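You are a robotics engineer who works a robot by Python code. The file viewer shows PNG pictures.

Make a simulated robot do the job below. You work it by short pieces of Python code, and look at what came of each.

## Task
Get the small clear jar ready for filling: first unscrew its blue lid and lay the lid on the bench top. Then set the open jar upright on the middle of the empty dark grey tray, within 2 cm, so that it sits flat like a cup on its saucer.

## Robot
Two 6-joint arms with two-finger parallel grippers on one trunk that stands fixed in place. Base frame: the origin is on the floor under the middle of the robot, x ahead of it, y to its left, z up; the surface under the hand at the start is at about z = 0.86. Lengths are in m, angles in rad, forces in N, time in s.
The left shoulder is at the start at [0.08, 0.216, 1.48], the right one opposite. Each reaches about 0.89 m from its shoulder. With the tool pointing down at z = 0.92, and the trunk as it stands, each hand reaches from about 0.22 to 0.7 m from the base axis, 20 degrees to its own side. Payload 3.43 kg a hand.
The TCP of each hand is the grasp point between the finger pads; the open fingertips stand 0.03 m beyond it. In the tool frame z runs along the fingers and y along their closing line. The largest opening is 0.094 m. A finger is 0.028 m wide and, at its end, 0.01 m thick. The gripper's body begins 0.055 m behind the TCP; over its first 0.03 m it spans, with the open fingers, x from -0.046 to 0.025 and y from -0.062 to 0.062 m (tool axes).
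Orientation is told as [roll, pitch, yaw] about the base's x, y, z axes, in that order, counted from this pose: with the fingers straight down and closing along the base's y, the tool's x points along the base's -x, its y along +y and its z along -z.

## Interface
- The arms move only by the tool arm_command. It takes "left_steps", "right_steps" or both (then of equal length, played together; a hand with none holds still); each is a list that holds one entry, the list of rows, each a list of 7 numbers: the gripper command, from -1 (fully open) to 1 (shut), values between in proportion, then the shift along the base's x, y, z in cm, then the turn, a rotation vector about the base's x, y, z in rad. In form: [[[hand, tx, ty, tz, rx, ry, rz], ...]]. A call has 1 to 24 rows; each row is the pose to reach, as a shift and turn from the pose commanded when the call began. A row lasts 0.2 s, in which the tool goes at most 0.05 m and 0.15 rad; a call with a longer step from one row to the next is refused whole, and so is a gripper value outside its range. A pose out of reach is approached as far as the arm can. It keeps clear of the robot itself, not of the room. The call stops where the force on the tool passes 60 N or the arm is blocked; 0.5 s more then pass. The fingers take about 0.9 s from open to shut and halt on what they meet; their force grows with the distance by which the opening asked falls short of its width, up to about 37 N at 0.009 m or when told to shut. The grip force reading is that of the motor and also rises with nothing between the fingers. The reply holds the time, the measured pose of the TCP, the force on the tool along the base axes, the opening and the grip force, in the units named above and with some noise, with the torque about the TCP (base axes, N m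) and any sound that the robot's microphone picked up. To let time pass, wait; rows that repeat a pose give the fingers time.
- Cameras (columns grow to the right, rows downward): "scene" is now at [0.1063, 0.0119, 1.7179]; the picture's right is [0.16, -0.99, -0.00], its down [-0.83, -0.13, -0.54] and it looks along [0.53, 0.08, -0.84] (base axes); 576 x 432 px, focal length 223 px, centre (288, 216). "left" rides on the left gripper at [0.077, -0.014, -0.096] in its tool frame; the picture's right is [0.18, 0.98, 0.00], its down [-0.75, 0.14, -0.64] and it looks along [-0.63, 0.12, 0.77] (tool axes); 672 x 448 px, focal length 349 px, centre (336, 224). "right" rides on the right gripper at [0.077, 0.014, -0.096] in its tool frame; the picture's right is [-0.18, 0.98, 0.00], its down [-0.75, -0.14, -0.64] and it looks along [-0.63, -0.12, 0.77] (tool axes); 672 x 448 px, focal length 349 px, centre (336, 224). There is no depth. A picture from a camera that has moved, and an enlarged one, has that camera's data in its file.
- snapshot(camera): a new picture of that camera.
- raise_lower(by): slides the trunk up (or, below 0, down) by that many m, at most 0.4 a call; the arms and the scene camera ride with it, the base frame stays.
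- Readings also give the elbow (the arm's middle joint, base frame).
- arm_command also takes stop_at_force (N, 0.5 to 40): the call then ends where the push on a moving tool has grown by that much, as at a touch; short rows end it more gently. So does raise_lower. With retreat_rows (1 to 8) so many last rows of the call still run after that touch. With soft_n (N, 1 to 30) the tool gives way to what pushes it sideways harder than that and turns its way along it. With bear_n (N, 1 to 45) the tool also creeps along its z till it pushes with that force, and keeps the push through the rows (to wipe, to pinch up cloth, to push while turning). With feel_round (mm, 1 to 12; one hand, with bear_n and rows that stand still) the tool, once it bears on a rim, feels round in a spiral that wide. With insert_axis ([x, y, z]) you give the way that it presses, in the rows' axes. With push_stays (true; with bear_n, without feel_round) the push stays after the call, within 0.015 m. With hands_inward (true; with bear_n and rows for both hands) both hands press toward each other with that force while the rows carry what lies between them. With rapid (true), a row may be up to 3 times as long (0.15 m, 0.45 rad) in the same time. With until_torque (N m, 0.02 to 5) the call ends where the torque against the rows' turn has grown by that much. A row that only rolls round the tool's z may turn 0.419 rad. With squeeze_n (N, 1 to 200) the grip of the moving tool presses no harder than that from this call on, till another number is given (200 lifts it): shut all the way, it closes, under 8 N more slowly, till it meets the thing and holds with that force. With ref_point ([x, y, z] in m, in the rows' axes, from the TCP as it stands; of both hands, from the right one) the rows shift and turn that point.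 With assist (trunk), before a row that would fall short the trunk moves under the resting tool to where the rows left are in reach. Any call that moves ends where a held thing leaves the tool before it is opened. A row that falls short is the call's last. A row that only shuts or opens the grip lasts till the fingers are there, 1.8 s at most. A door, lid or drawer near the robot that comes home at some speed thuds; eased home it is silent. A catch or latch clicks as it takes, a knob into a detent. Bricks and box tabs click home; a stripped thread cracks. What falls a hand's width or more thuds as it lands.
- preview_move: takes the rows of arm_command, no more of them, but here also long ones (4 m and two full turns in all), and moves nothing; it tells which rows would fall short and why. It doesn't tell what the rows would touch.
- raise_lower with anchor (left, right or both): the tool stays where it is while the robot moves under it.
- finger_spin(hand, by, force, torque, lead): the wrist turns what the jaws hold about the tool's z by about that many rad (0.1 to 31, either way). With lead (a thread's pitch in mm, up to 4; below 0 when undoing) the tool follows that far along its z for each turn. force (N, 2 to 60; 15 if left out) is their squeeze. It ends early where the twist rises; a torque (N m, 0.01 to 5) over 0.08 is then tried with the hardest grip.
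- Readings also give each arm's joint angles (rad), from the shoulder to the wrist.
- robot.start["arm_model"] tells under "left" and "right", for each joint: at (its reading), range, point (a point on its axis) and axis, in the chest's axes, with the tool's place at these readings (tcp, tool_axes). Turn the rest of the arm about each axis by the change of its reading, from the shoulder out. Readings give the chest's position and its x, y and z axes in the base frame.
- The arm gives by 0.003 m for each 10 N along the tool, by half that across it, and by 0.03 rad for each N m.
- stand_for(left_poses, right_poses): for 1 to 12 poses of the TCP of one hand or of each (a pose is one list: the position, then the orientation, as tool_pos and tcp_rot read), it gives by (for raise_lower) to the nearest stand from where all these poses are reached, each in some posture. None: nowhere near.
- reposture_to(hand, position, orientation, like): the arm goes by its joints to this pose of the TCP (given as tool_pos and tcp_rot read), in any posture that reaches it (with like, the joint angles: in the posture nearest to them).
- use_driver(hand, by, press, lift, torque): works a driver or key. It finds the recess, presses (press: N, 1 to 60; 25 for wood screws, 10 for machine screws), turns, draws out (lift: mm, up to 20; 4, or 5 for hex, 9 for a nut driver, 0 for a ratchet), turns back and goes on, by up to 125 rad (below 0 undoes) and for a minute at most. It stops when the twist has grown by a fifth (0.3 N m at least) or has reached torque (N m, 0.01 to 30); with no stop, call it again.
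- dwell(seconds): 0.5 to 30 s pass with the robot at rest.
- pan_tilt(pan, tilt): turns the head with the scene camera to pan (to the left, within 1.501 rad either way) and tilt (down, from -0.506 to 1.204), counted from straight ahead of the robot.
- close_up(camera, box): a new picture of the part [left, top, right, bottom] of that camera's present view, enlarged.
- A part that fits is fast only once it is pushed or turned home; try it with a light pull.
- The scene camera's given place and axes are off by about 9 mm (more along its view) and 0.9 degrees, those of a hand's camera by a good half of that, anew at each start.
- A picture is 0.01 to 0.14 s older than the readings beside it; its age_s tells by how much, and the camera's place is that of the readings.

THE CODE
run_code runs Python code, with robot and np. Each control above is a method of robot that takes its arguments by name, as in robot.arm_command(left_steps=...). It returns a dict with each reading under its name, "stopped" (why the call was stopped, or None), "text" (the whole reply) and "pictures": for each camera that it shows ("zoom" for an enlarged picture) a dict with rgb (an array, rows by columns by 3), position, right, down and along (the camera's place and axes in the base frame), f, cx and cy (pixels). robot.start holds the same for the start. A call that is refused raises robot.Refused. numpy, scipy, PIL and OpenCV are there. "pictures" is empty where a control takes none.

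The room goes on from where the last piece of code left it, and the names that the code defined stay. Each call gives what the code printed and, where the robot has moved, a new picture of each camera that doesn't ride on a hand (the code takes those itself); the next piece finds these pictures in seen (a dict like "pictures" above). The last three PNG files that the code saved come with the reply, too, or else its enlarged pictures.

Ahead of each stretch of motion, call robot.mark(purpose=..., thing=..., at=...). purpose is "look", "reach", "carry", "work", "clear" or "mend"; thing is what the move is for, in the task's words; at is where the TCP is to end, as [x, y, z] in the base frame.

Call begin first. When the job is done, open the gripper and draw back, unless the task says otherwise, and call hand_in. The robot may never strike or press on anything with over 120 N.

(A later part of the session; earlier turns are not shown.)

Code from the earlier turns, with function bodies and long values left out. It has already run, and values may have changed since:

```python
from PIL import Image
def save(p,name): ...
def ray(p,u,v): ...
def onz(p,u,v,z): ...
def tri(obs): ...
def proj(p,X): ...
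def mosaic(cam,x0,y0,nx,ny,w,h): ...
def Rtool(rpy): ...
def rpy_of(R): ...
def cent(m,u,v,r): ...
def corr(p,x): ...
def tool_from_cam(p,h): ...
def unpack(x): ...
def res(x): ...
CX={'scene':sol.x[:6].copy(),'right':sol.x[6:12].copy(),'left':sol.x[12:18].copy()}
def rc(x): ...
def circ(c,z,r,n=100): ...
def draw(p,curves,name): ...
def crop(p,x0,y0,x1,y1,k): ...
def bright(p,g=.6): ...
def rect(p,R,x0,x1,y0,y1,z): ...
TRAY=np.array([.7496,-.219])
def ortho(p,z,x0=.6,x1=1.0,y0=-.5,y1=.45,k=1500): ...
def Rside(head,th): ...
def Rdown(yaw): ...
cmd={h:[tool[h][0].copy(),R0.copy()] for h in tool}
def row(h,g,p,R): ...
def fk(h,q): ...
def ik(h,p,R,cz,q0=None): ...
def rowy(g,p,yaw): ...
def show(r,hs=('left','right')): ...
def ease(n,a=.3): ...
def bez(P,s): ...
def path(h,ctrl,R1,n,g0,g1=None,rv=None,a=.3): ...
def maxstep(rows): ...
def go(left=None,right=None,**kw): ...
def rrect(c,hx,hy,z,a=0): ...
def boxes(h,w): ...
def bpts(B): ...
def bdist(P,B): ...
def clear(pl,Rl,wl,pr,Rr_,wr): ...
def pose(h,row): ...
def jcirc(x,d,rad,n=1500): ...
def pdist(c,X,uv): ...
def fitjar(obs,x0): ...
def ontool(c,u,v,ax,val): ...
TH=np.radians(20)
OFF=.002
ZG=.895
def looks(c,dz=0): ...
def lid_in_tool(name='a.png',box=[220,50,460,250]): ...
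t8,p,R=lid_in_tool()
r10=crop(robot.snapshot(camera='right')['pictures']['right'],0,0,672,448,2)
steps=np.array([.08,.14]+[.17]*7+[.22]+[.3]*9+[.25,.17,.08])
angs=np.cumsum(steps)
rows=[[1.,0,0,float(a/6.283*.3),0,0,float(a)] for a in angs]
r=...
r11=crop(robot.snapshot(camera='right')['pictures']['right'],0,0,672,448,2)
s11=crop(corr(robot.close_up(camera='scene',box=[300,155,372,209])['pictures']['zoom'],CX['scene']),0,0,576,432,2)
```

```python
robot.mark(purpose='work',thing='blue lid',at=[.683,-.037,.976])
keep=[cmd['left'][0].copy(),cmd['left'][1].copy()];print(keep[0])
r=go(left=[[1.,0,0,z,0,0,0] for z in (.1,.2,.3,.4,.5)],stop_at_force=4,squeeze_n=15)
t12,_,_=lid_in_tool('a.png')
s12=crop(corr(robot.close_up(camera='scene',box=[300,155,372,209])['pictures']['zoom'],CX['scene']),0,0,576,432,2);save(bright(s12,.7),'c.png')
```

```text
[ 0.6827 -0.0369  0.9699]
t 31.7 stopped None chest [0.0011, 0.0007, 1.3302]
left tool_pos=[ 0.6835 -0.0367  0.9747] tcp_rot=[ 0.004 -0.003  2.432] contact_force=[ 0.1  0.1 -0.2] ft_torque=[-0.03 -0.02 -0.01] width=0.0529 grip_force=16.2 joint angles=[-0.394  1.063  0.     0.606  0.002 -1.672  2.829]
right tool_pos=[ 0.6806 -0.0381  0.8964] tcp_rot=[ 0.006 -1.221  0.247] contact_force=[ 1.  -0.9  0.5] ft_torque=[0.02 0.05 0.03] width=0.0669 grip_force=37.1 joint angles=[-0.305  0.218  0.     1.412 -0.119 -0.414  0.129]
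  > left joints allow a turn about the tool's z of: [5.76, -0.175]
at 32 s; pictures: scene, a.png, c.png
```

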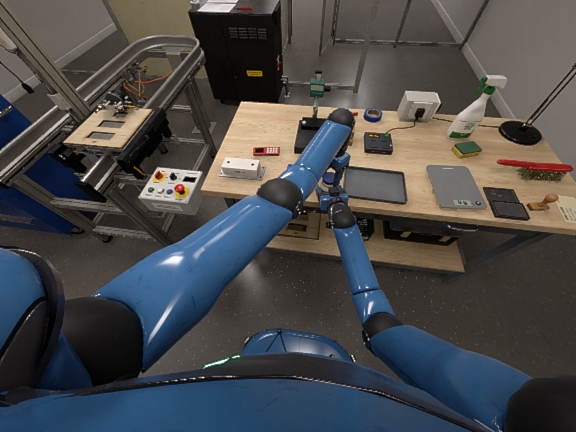

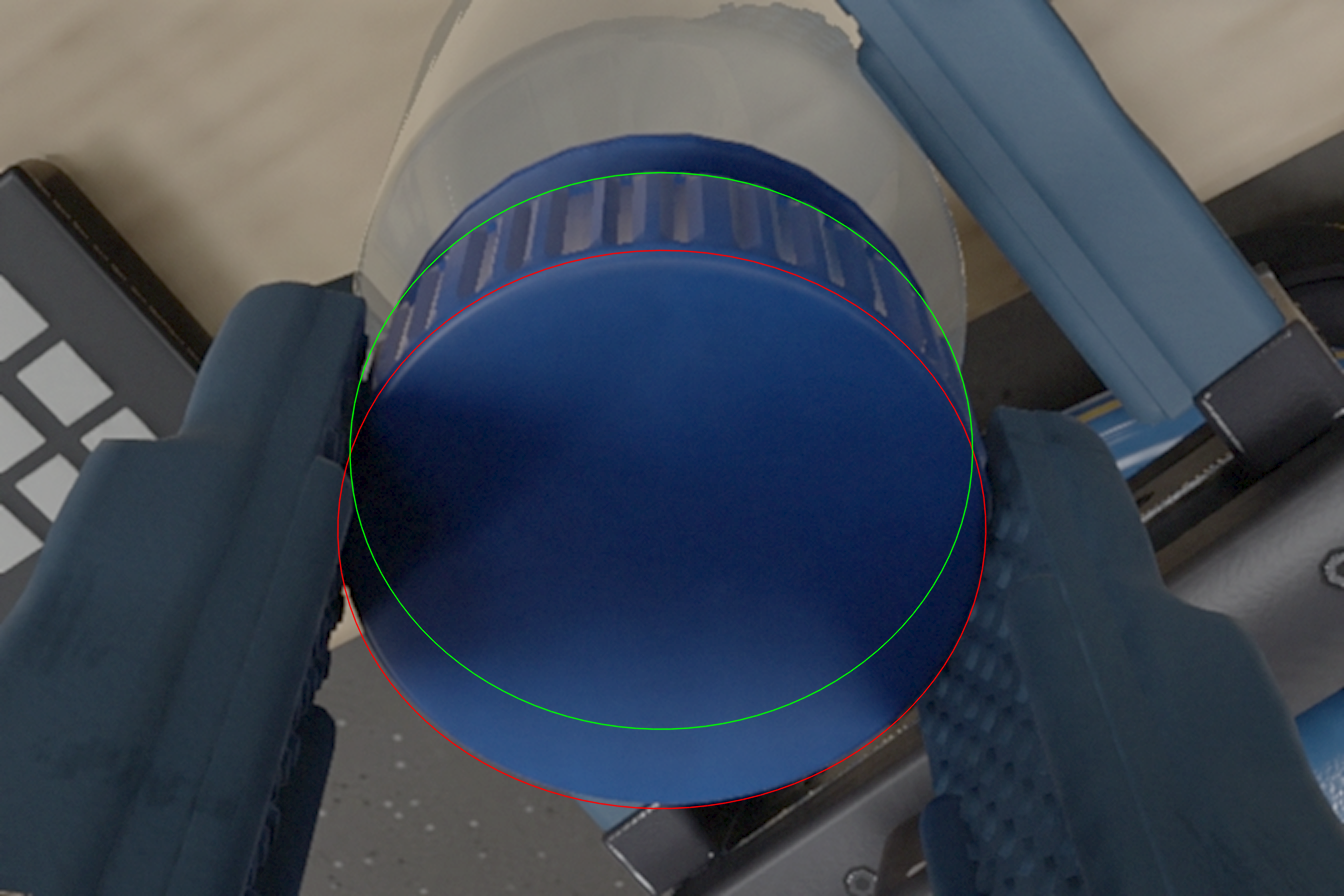

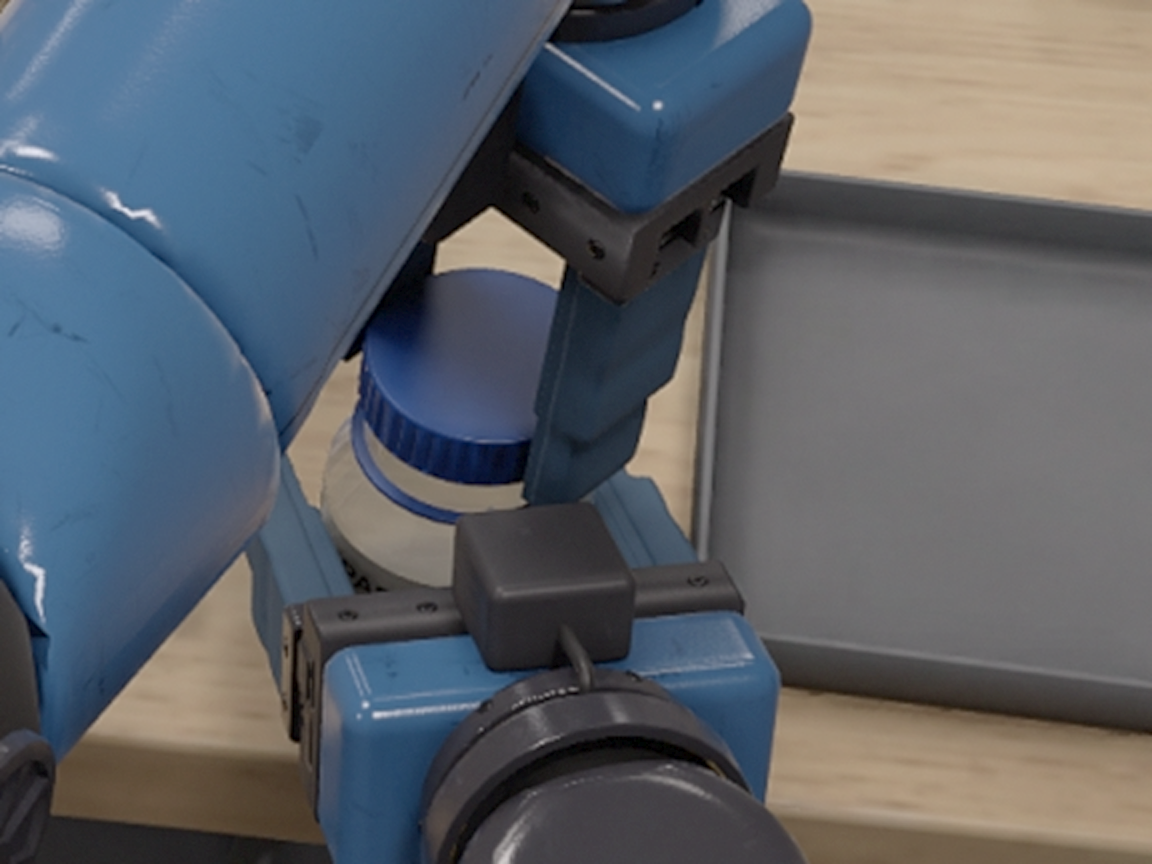

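```python
LP=np.array([.695,.196]);p0=cmd['left'][0]
ll=path('left',[np.r_[p0[:2],1.01],np.r_[p0[:2],1.03],np.r_[LP,1.0],np.r_[LP,.95],np.r_[LP,.900]],None,16,1,rv=[0,0,0])
for x,s in zip(ll,np.r_[np.zeros(4),ease(11),1]): x[6]=float(-(2.43-np.pi/2)*s)
print(maxstep(ll));print(np.array([pose('left',a)[0] for a in ll]))
pv=robot.preview_move(left_steps=[ll+[[1,*ll[-1][1:3],ll[-1][3]-1.4,*ll[-1][4:]]]])['text'];print(pv)
robot.mark(purpose='carry',thing='blue lid',at=[.695,.196,.890])
if pv.startswith('every'):
    r=go(left=ll)
    l13=crop(corr(robot.snapshot(camera='left')['pictures']['left'],CX['left']),0,0,672,448,2)
    draw(bright(l13,.7),[circ(LP,.859,.028),circ(LP,.8825,.027)],'a.png')
    s13=crop(corr(robot.close_up(camera='scene',box=[240,130,400,250])['pictures']['zoom'],CX['scene']),0,0,576,432,2);save(bright(s13,.8),'c.png')
```

```text
(np.float64(3.57), np.float64(0.1))
[[ 0.6827 -0.0369  0.9772]
 [ 0.6827 -0.0366  0.9834]
 [ 0.6828 -0.0344  0.9918]
 [ 0.6833 -0.0265  1.    ]
 [ 0.6841 -0.01    1.0056]
 [ 0.6854  0.0146  1.0074]
 [ 0.6871  0.0455  1.0052]
 [ 0.6889  0.0798  0.9992]
 [ 0.6907  0.1141  0.9895]
 [ 0.6923  0.145   0.9767]
 [ 0.6936  0.1695  0.9613]
 [ 0.6945  0.1858  0.9439]
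 [ 0.6949  0.1935  0.9267]
 [ 0.695   0.1957  0.9125]
 [ 0.695   0.196   0.9032]
 [ 0.695   0.196   0.9   ]]
every row is in reach
t 35.2 stopped None chest [0.0011, 0.0008, 1.3302]
left tool_pos=[0.6936 0.1973 0.9011] tcp_rot=[0.002 0.001 1.57 ] contact_force=[ 0.  -0.1 -0.7] ft_torque=[0.02 0.   0.  ] width=0.0529 grip_force=16.4 joint angles=[-0.03   0.843  0.     0.813  0.    -1.656  1.602]
right tool_pos=[ 0.6805 -0.0379  0.8963] tcp_rot=[ 0.003 -1.219  0.252] contact_force=[ 0.  -0.9 -0.6] ft_torque=[ 0.   -0.03  0.01] width=0.0669 grip_force=37.4 joint angles=[-0.305  0.218  0.     1.412 -0.122 -0.414  0.129]
  > left joints allow a turn about the tool's z of: [4.538, -1.396]
at 35 s; pictures: scene, a.png, c.png
```

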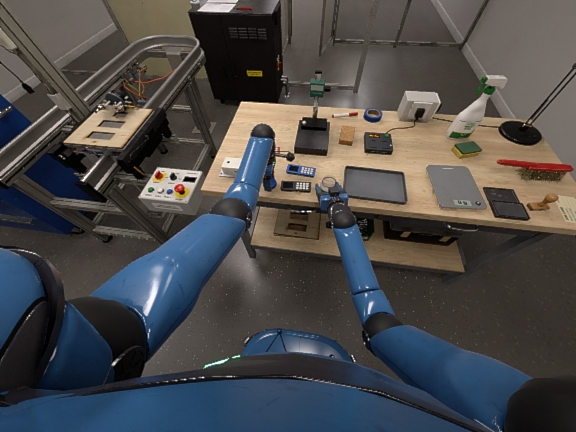

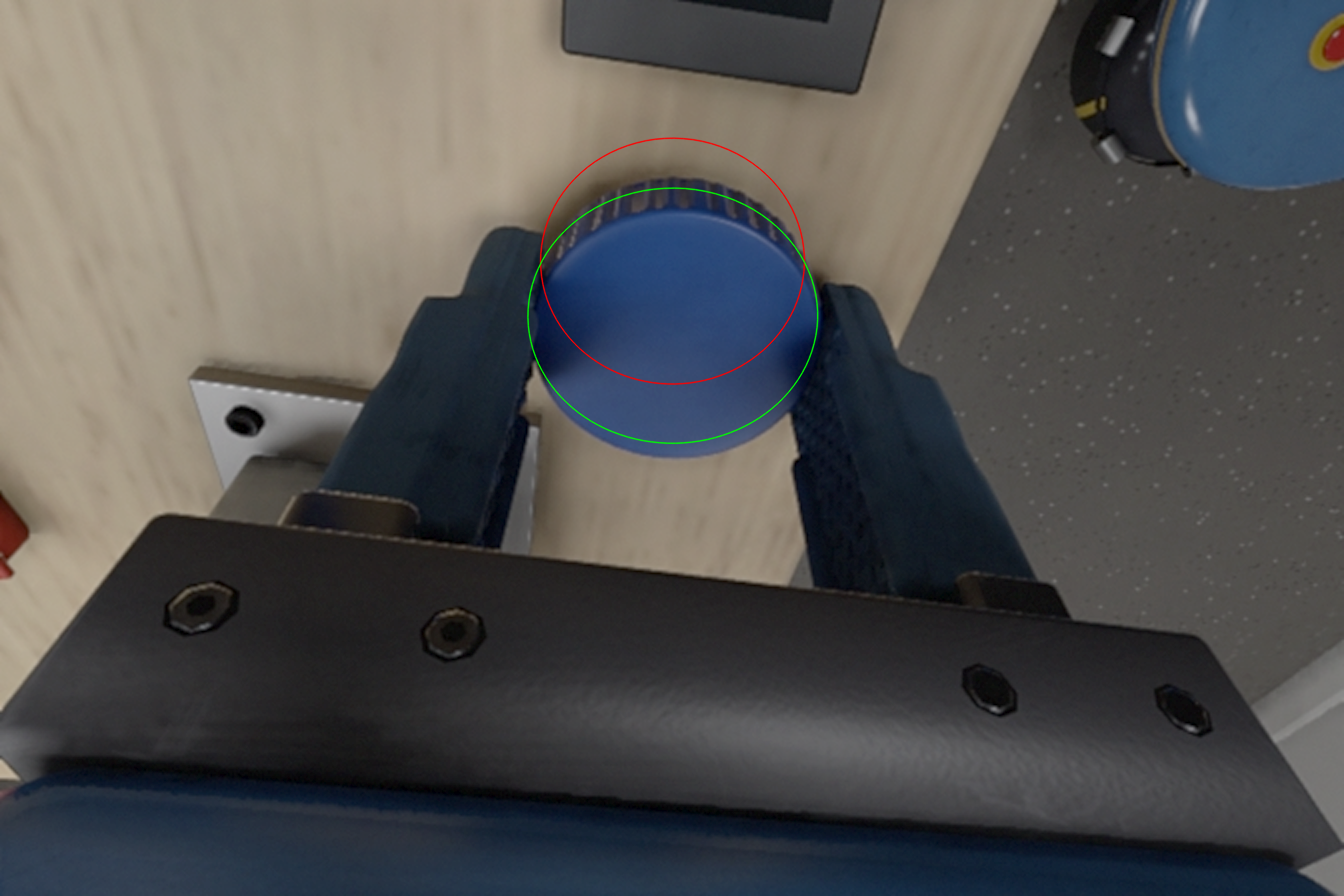

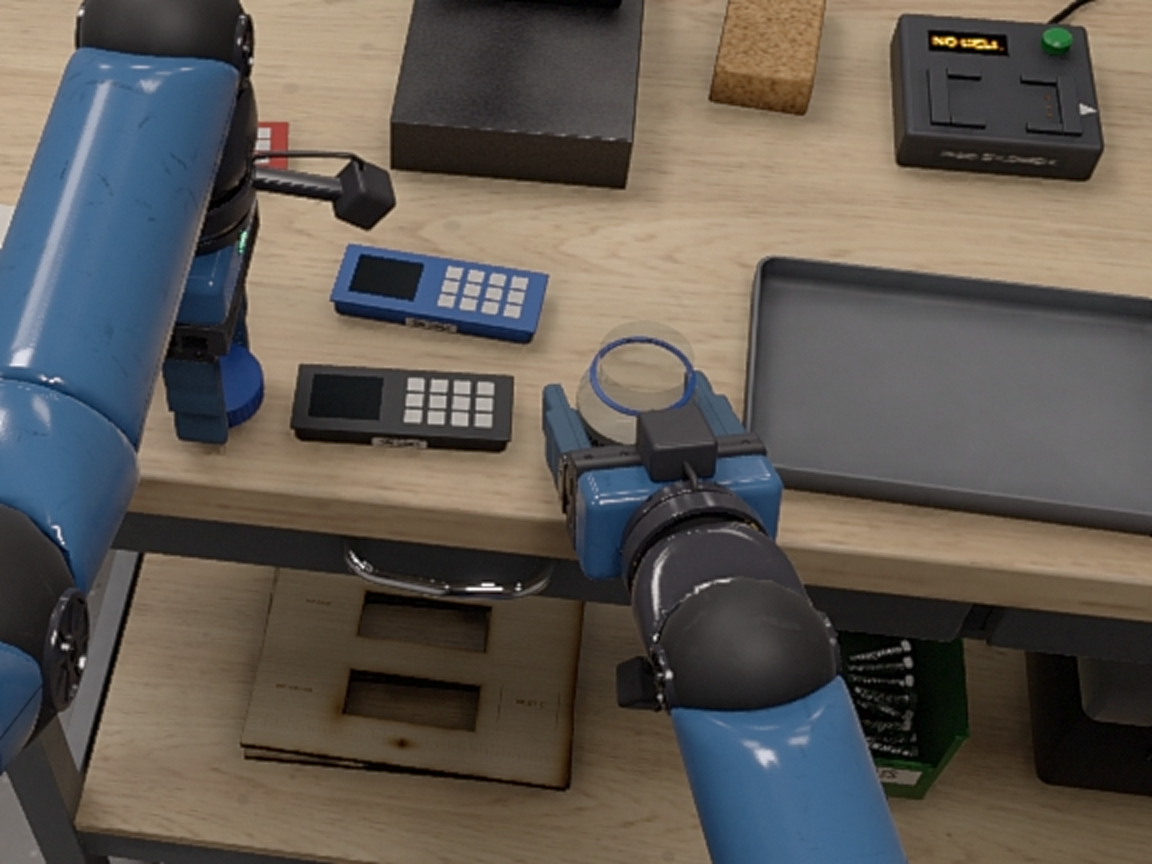

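```python
r=go(left=[[1.,0,0,-z,0,0,0] for z in (.3,.55,.75,.9,1.0,1.1,1.2,1.3,1.4,1.5)],stop_at_force=2.5)
p,R=np.array(r['left_tool_pos']),Rtool(r['left_tcp_rot'])
s14=crop(corr(robot.close_up(camera='scene',box=[245,135,325,195])['pictures']['zoom'],CX['scene']),0,0,576,432,2)
rt=np.array([.1843,.9829,0]);dn=np.array([-.7535,.1413,-.642]);al=np.cross(rt,dn);c0=np.array([.077,-.014,-.096])
def face(a,h): return np.array([p+R@(c0+al*a+rt*h*i+dn*h*j) for i,j in ((1,1),(1,-1),(-1,-1),(-1,1),(1,1))])
draw(bright(s14,.6),[face(0,.012),face(-.024,.012)],'a.png')
print('edge by left cam',onz(l13,1057,5,.858),onz(l13,900,348,.858))
s15=crop(corr(robot.close_up(camera='scene',box=[320,150,416,222])['pictures']['zoom'],CX['scene']),0,0,576,432,2)
draw(s15,[rrect(TRAY,.081,.12,.881,-.024),np.array([[.64,0,.859],[.64,-.45,.859]]),circ(TRAY,.862,.032)],'b.png')
```

```text
t 37.4 stopped stopped in row 8 (left hand): the force on the tool changed by as much as was asked; the commanded pose now lies on the row's line, as far along as the tool got chest [0.0008, 0.0007, 1.3302]
left tool_pos=[0.6954 0.1964 0.8908] tcp_rot=[0.001 0.001 1.572] contact_force=[-0.4 -0.2  0. ] ft_torque=[-0.03 -0.05 -0.04] width=0.0529 grip_force=15.9 joint angles=[-0.031  0.848  0.     0.768  0.    -1.616  1.602]
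right tool_pos=[ 0.6804 -0.0381  0.8964] tcp_rot=[ 0.003 -1.219  0.252] contact_force=[ 0.3 -0.1 -0.6] ft_torque=[0.   0.03 0.02] width=0.0669 grip_force=37.2 joint angles=[-0.305  0.218  0.     1.412 -0.12  -0.414  0.129]
  > left joints allow a turn about the tool's z of: [4.538, -1.396]
  > stopped in row 8 (left hand): the force on the tool changed by as much as was asked; the commanded pose now lies on the row's line, as far along as the tool got
edge by left cam [0.6398 0.1357 0.858 ] [0.6397 0.2047 0.858 ]
at 37 s; pictures: scene, a.png, b.png
```

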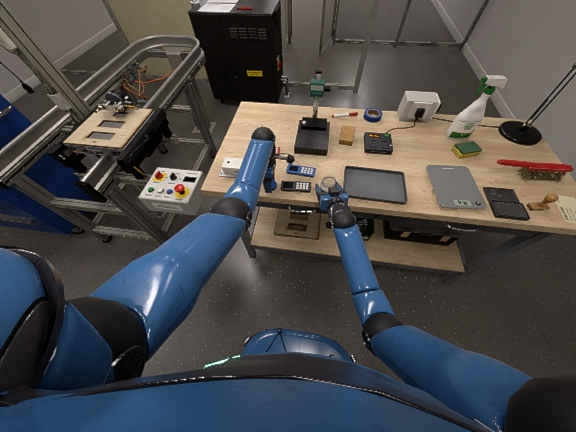

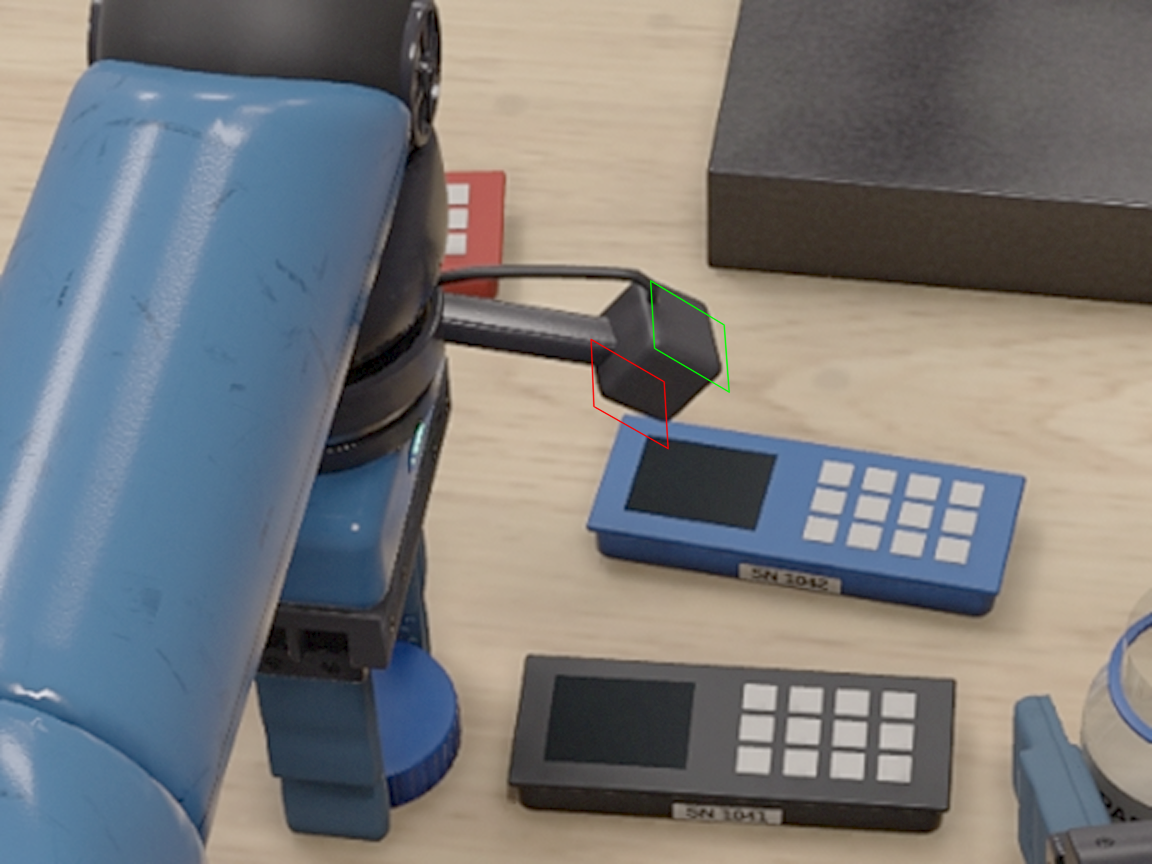

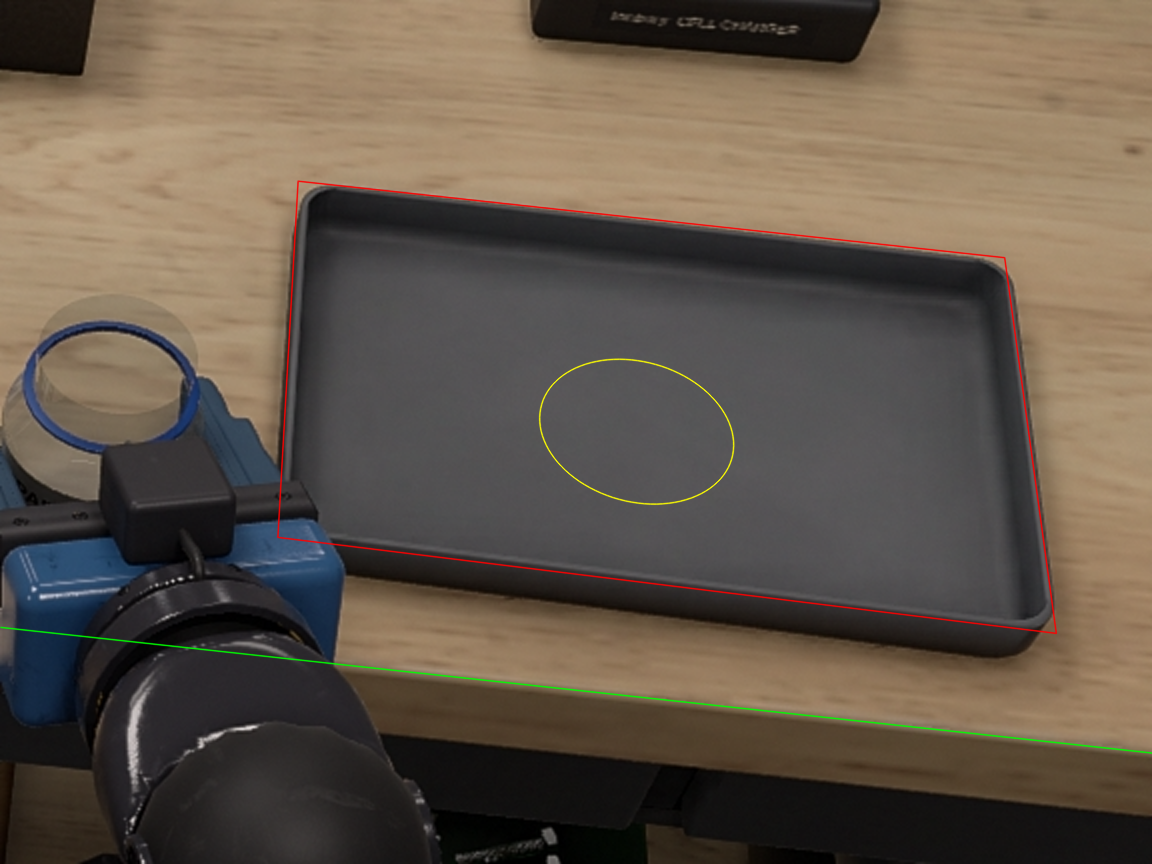

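```python
robot.mark(purpose='clear',thing='blue lid',at=[.675,.25,.99])
p0=cmd['left'][0]
ll=[[-.65,0,0,0,0,0,0]]+path('left',[p0+[0,0,.05],p0+[0,0,.08],[.675,.25,.99]],None,7,-.65,-1,rv=[0,0,0])
pv=robot.preview_move(left_steps=[ll])['text'];print(pv,maxstep(ll))
r=go(left=ll)
ra=robot.snapshot(camera='right')['pictures']['right']
Rp=Rside(0.0,TH);PL=np.array([.7465,-.2193]);GP=np.r_[PL,ZG+.003]-OFF*Rp[:,2]
robot.mark(purpose='carry',thing='open jar',at=[float(v) for v in GP])
p0=cmd['right'][0]
r=go(right=path('right',[p0+[0,0,.03],p0+[.004,-.008,.045]],cmd['right'][1],5,1))
rb=robot.snapshot(camera='right')['pictures']['right']
Image.fromarray(np.concatenate([ra['rgb'],rb['rgb']],1)).save('a.png')
s16=crop(corr(robot.close_up(camera='scene',box=[250,125,410,245])['pictures']['zoom'],CX['scene']),0,0,576,432,2);save(bright(s16,.9),'b.png')
```

```text
every row is in reach (np.float64(2.3), np.float64(0.0))
t 39.9 stopped None chest [0.0011, 0.0007, 1.3302]
left tool_pos=[0.6765 0.2503 0.9904] tcp_rot=[0.001 0.003 1.57 ] contact_force=[-0.2  0.  -0.3] ft_torque=[0.02 0.   0.01] width=0.0927 grip_force=0.1 joint angles=[ 0.059  0.813  0.     1.148  0.002 -1.962  1.513]
right tool_pos=[ 0.6805 -0.0381  0.8963] tcp_rot=[ 0.003 -1.219  0.252] contact_force=[ 0.  -0.2 -0.6] ft_torque=[-0.06 -0.01 -0.04] width=0.0669 grip_force=36.9 joint angles=[-0.305  0.218  0.     1.412 -0.122 -0.414  0.129]
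  > left joints allow a turn about the tool's z of: [4.363, -1.396]
t 41.1 stopped None chest [0.001, 0.0007, 1.3302]
left tool_pos=[0.6766 0.2502 0.9905] tcp_rot=[0.001 0.003 1.572] contact_force=[ 0.7  1.1 -0.7] ft_torque=[ 0.02 -0.02  0.  ] width=0.0927 grip_force=0.0 joint angles=[ 0.058  0.813  0.     1.147  0.002 -1.962  1.513]
right tool_pos=[ 0.6836 -0.0452  0.9419] tcp_rot=[ 0.003 -1.219  0.252] contact_force=[-0.3 -0.1 -1.4] ft_torque=[-0.02  0.03  0.01] width=0.0669 grip_force=36.9 joint angles=[-0.286  0.222  0.     1.548 -0.058 -0.55   0.061]
  > right joints allow a turn about the tool's z of: [2.967, -2.967]
at 41 s; pictures: scene, a.png, b.png
```

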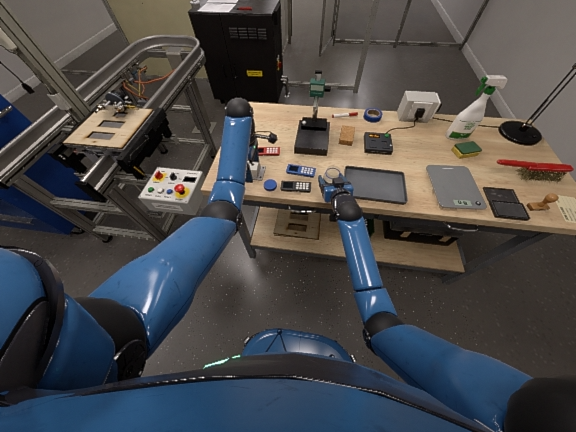

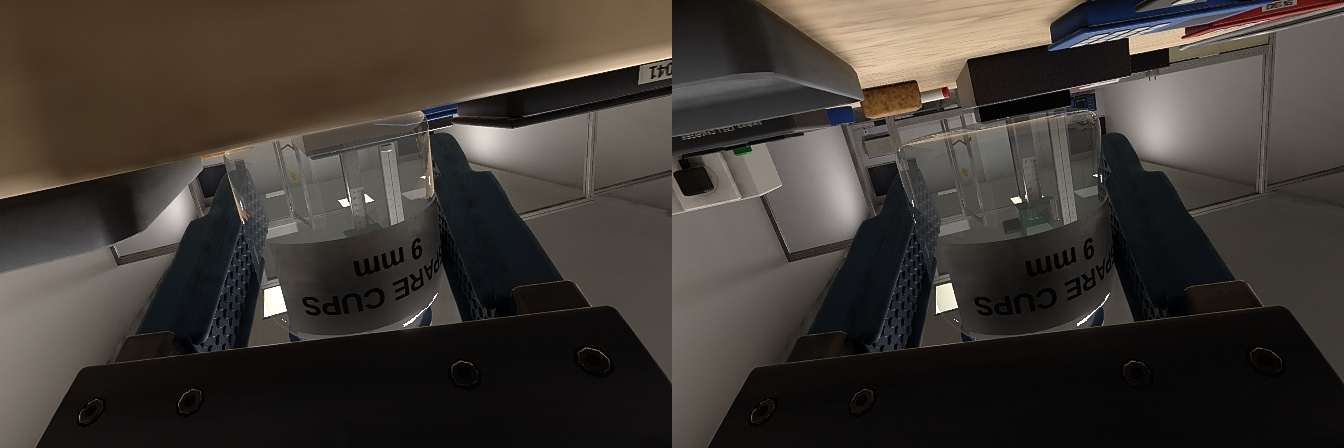

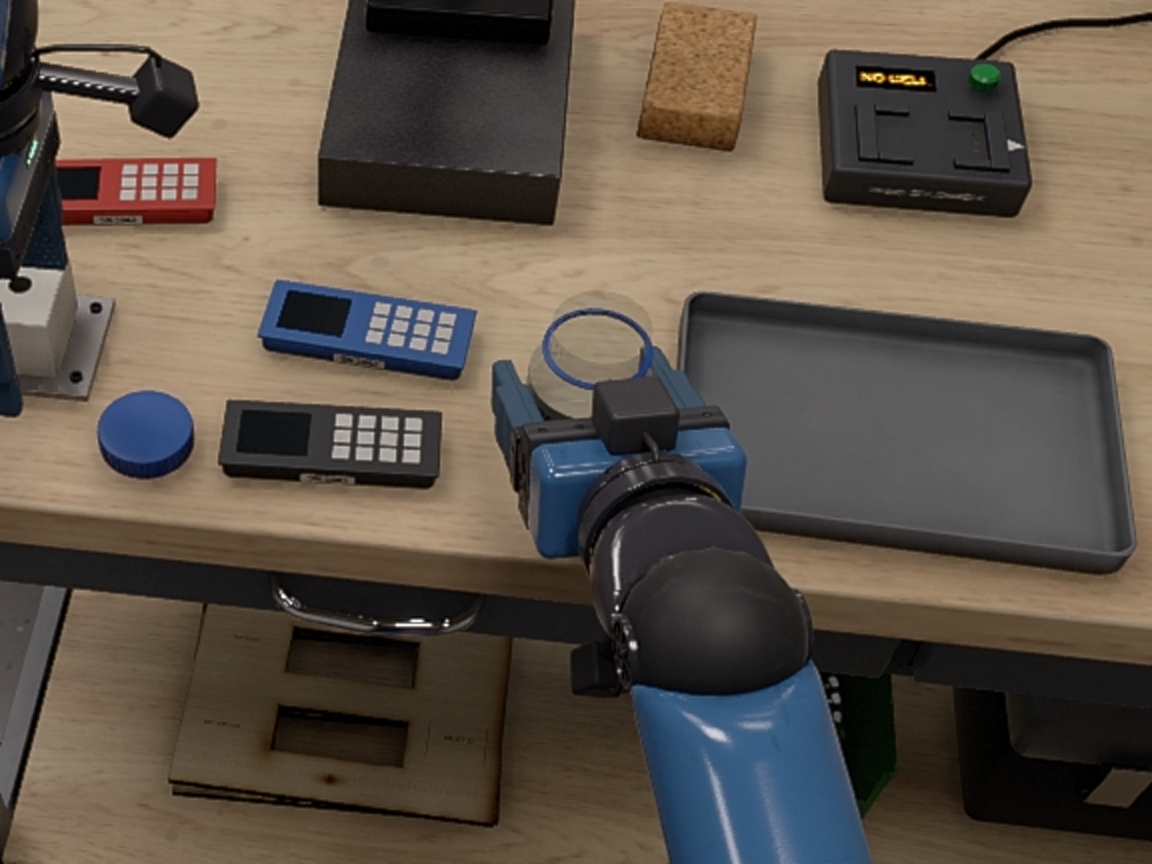

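```python
p0=cmd['right'][0]
rr=path('right',[p0+[.02,-.06,.004],np.r_[GP[:2],.95],GP+[0,0,.010]],Rp,11,1)
print(maxstep(rr));print(np.array([pose('right',a)[0] for a in rr]))
pv=robot.preview_move(right_steps=[rr+[[1,*rr[-1][1:3],rr[-1][3]-1.4,*rr[-1][4:]]]])['text'];print(pv)
if pv.startswith('every'):
    r=go(right=rr)
    r17=crop(corr(robot.snapshot(camera='right')['pictures']['right'],CX['right']),0,0,672,448,2);save(bright(r17,.8),'a.png');print(r17['position'])
    s17=crop(corr(robot.close_up(camera='scene',box=[325,150,431,230])['pictures']['zoom'],CX['scene']),0,0,576,432,2)
    draw(bright(s17,.8),[rrect(TRAY,.081,.12,.881,-.024),circ(PL,.932+.013,.027)],'b.png')
```

```text
(np.float64(2.83), np.float64(0.029))
[[ 0.6859 -0.05    0.941 ]
 [ 0.691  -0.0651  0.9419]
 [ 0.6989 -0.0884  0.9429]
 [ 0.7082 -0.1152  0.9434]
 [ 0.7175 -0.1419  0.9426]
 [ 0.7262 -0.167   0.9403]
 [ 0.7339 -0.1889  0.9358]
 [ 0.7399 -0.2059  0.9289]
 [ 0.7434 -0.2159  0.9199]
 [ 0.7445 -0.2191  0.9119]
 [ 0.7446 -0.2193  0.9087]]
every row is in reach
t 43.6 stopped None chest [0.0011, 0.0008, 1.3302]
left tool_pos=[0.6766 0.2502 0.9904] tcp_rot=[0.001 0.003 1.572] contact_force=[-0.4 -0.3 -0.5] ft_torque=[ 0.03 -0.01 -0.01] width=0.0927 grip_force=0.0 joint angles=[ 0.058  0.813  0.     1.147  0.002 -1.962  1.513]
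right tool_pos=[ 0.7452 -0.2201  0.9084] tcp_rot=[-0.005 -1.221  0.005] contact_force=[ 0.2 -0.4 -1.1] ft_torque=[-0.03  0.01  0.  ] width=0.0669 grip_force=37.1 joint angles=[ 0.009  0.332  0.     1.29   0.021 -0.401 -0.024]
  > right joints allow a turn about the tool's z of: [2.967, -2.967]
[ 0.6341 -0.207   0.8656]
at 44 s; pictures: scene, a.png, b.png
```

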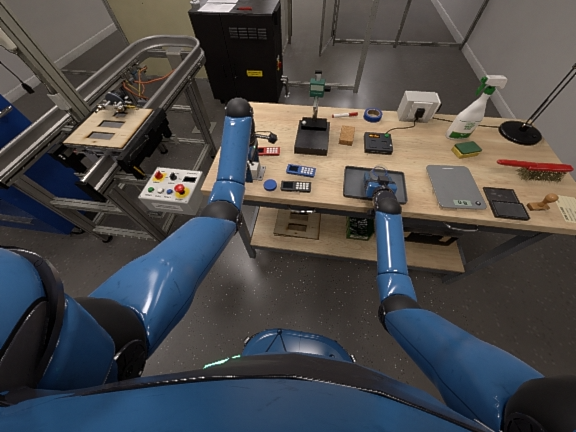

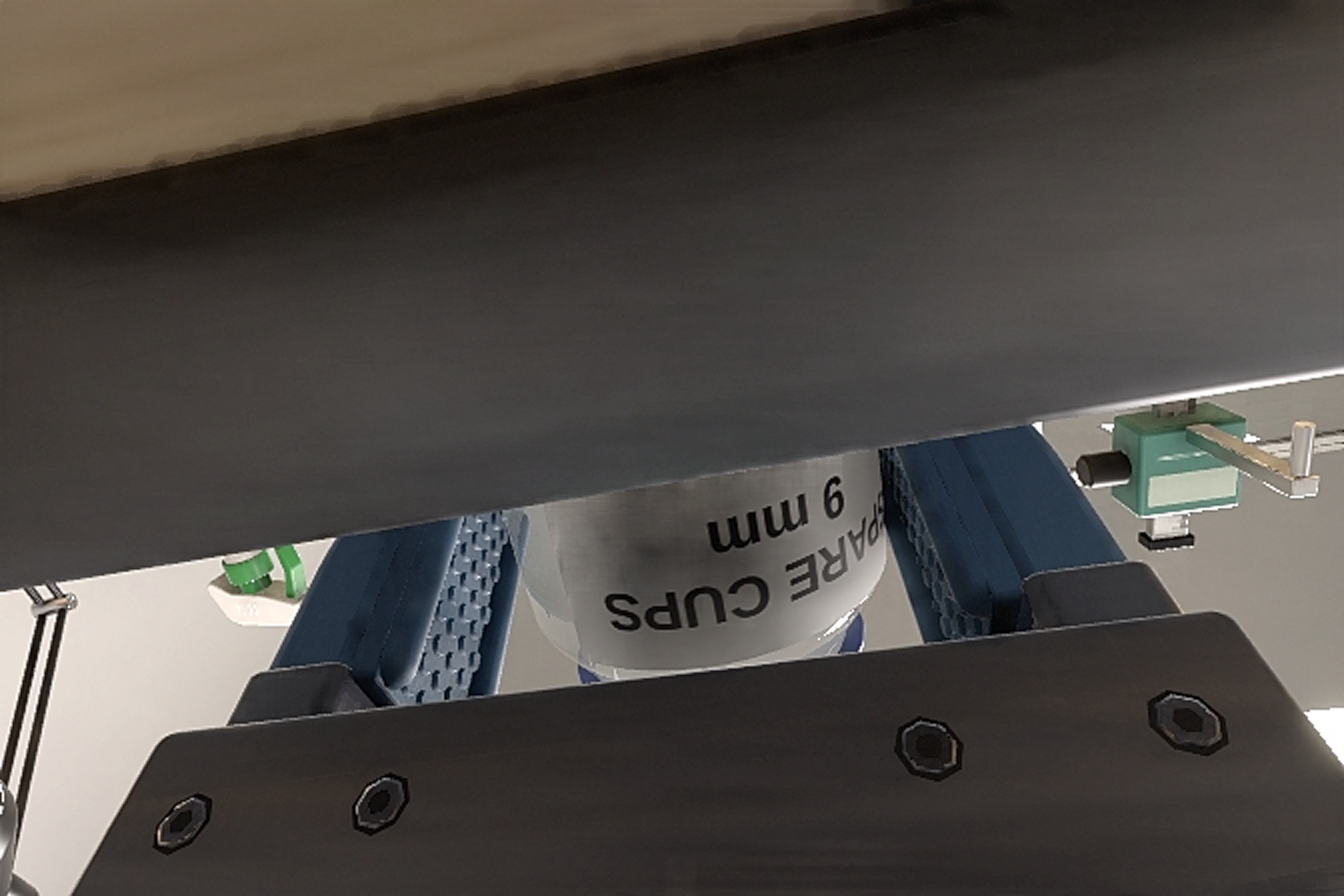

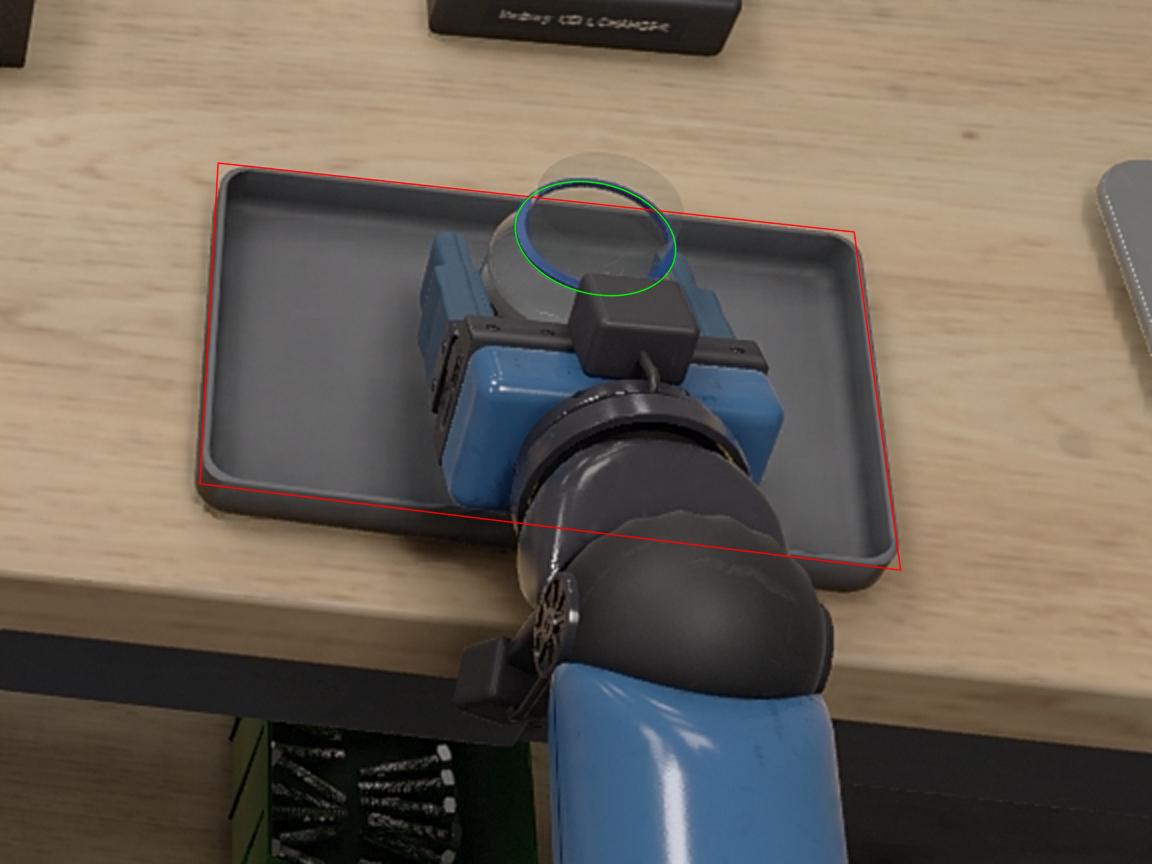

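```python
r=go(right=[[1.,0,0,-z,0,0,0] for z in (.25,.45,.6,.7,.8,.9,1.0,1.1,1.2,1.3,1.4)],stop_at_force=3)
s18=crop(corr(robot.close_up(camera='scene',box=[325,150,431,230])['pictures']['zoom'],CX['scene']),0,0,576,432,2)
draw(bright(s18,.8),[rrect(TRAY,.081,.12,.881,-.024),circ(PL,.932+.003,.027)],'b.png')
```

```text
t 46.0 stopped stopped in row 10 (right hand): the force on the tool changed by as much as was asked; the commanded pose now lies on the row's line, as far along as the tool got chest [0.0009, 0.0008, 1.3302]
left tool_pos=[0.6765 0.2502 0.9905] tcp_rot=[0.001 0.003 1.572] contact_force=[-0.6 -0.8 -0.1] ft_torque=[-0.02  0.01 -0.01] width=0.0927 grip_force=0.1 joint angles=[ 0.058  0.813  0.     1.147  0.002 -1.962  1.513]
right tool_pos=[ 0.7453 -0.2192  0.8997] tcp_rot=[-0.007 -1.219  0.008] contact_force=[-0.4 -0.5  1.2] ft_torque=[-0.01 -0.02 -0.01] width=0.0669 grip_force=37.2 joint angles=[ 0.009  0.337  0.     1.255  0.026 -0.37  -0.03 ]
  > right joints allow a turn about the tool's z of: [2.967, -2.967]
  > stopped in row 10 (right hand): the force on the tool changed by as much as was asked; the commanded pose now lies on the row's line, as far along as the tool got
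at 46 s; pictures: scene, b.png
```

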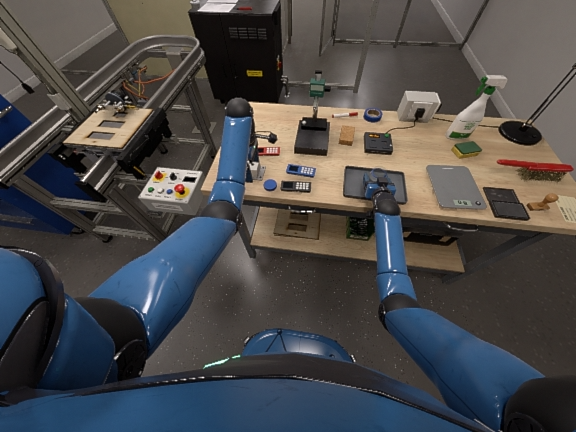

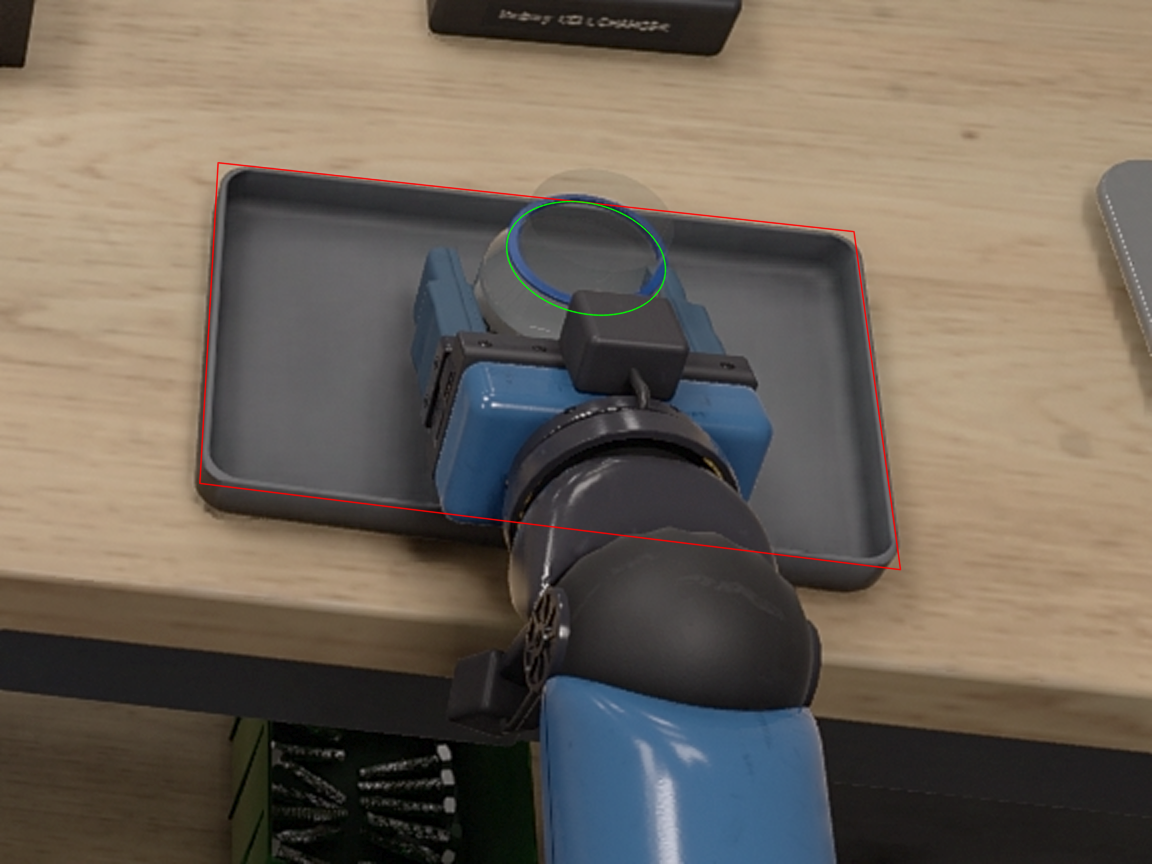

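```python
p0=cmd['right'][0];END=p0+[-.14,0,.08]
robot.mark(purpose='clear',thing='open jar',at=[float(v) for v in END])
rr=[[-1.,0,0,0,0,0,0]]+path('right',[p0-.08*Rp[:,2],END],None,8,-1,rv=[0,0,0])
pv=robot.preview_move(right_steps=[rr])['text'];print(pv,maxstep(rr))
if pv.startswith('every'):
    r=go(right=rr)
    cur=[rrect(TRAY,.081,.12,.881,-.024),circ(TRAY,.932+.003,.027),circ(TRAY,.864,.031)]
    s19=crop(corr(robot.close_up(camera='scene',box=[325,150,431,230])['pictures']['zoom'],CX['scene']),0,0,576,432,2);draw(bright(s19,.8),cur,'a.png')
    r19=crop(corr(robot.snapshot(camera='right')['pictures']['right'],CX['right']),0,0,672,448,2);draw(bright(r19,.8),cur,'b.png')
    save(crop(robot.close_up(camera='scene',box=[200,60,480,270])['pictures']['zoom'],0,0,576,432,2),'c.png')
```

```text
every row is in reach (np.float64(2.6), np.float64(0.0))
t 48.6 stopped None chest [0.0007, 0.0008, 1.3302]
left tool_pos=[0.6764 0.2502 0.9907] tcp_rot=[0.001 0.003 1.572] contact_force=[0.7 0.3 0.1] ft_torque=[ 0.01  0.05 -0.03] width=0.0927 grip_force=0.0 joint angles=[ 0.058  0.813  0.     1.147  0.002 -1.962  1.513]
right tool_pos=[ 0.6038 -0.2193  0.9771] tcp_rot=[-0.006 -1.22   0.01 ] contact_force=[ 0.1 -0.5  0.5] ft_torque=[ 0.03 -0.01  0.01] width=0.094 grip_force=0.2 joint angles=[ 0.014 -0.042  0.     1.986  0.021 -0.726 -0.024]
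  > right joints allow a turn about the tool's z of: [2.967, -2.967]
at 49 s; pictures: scene, a.png, b.png, c.png
```

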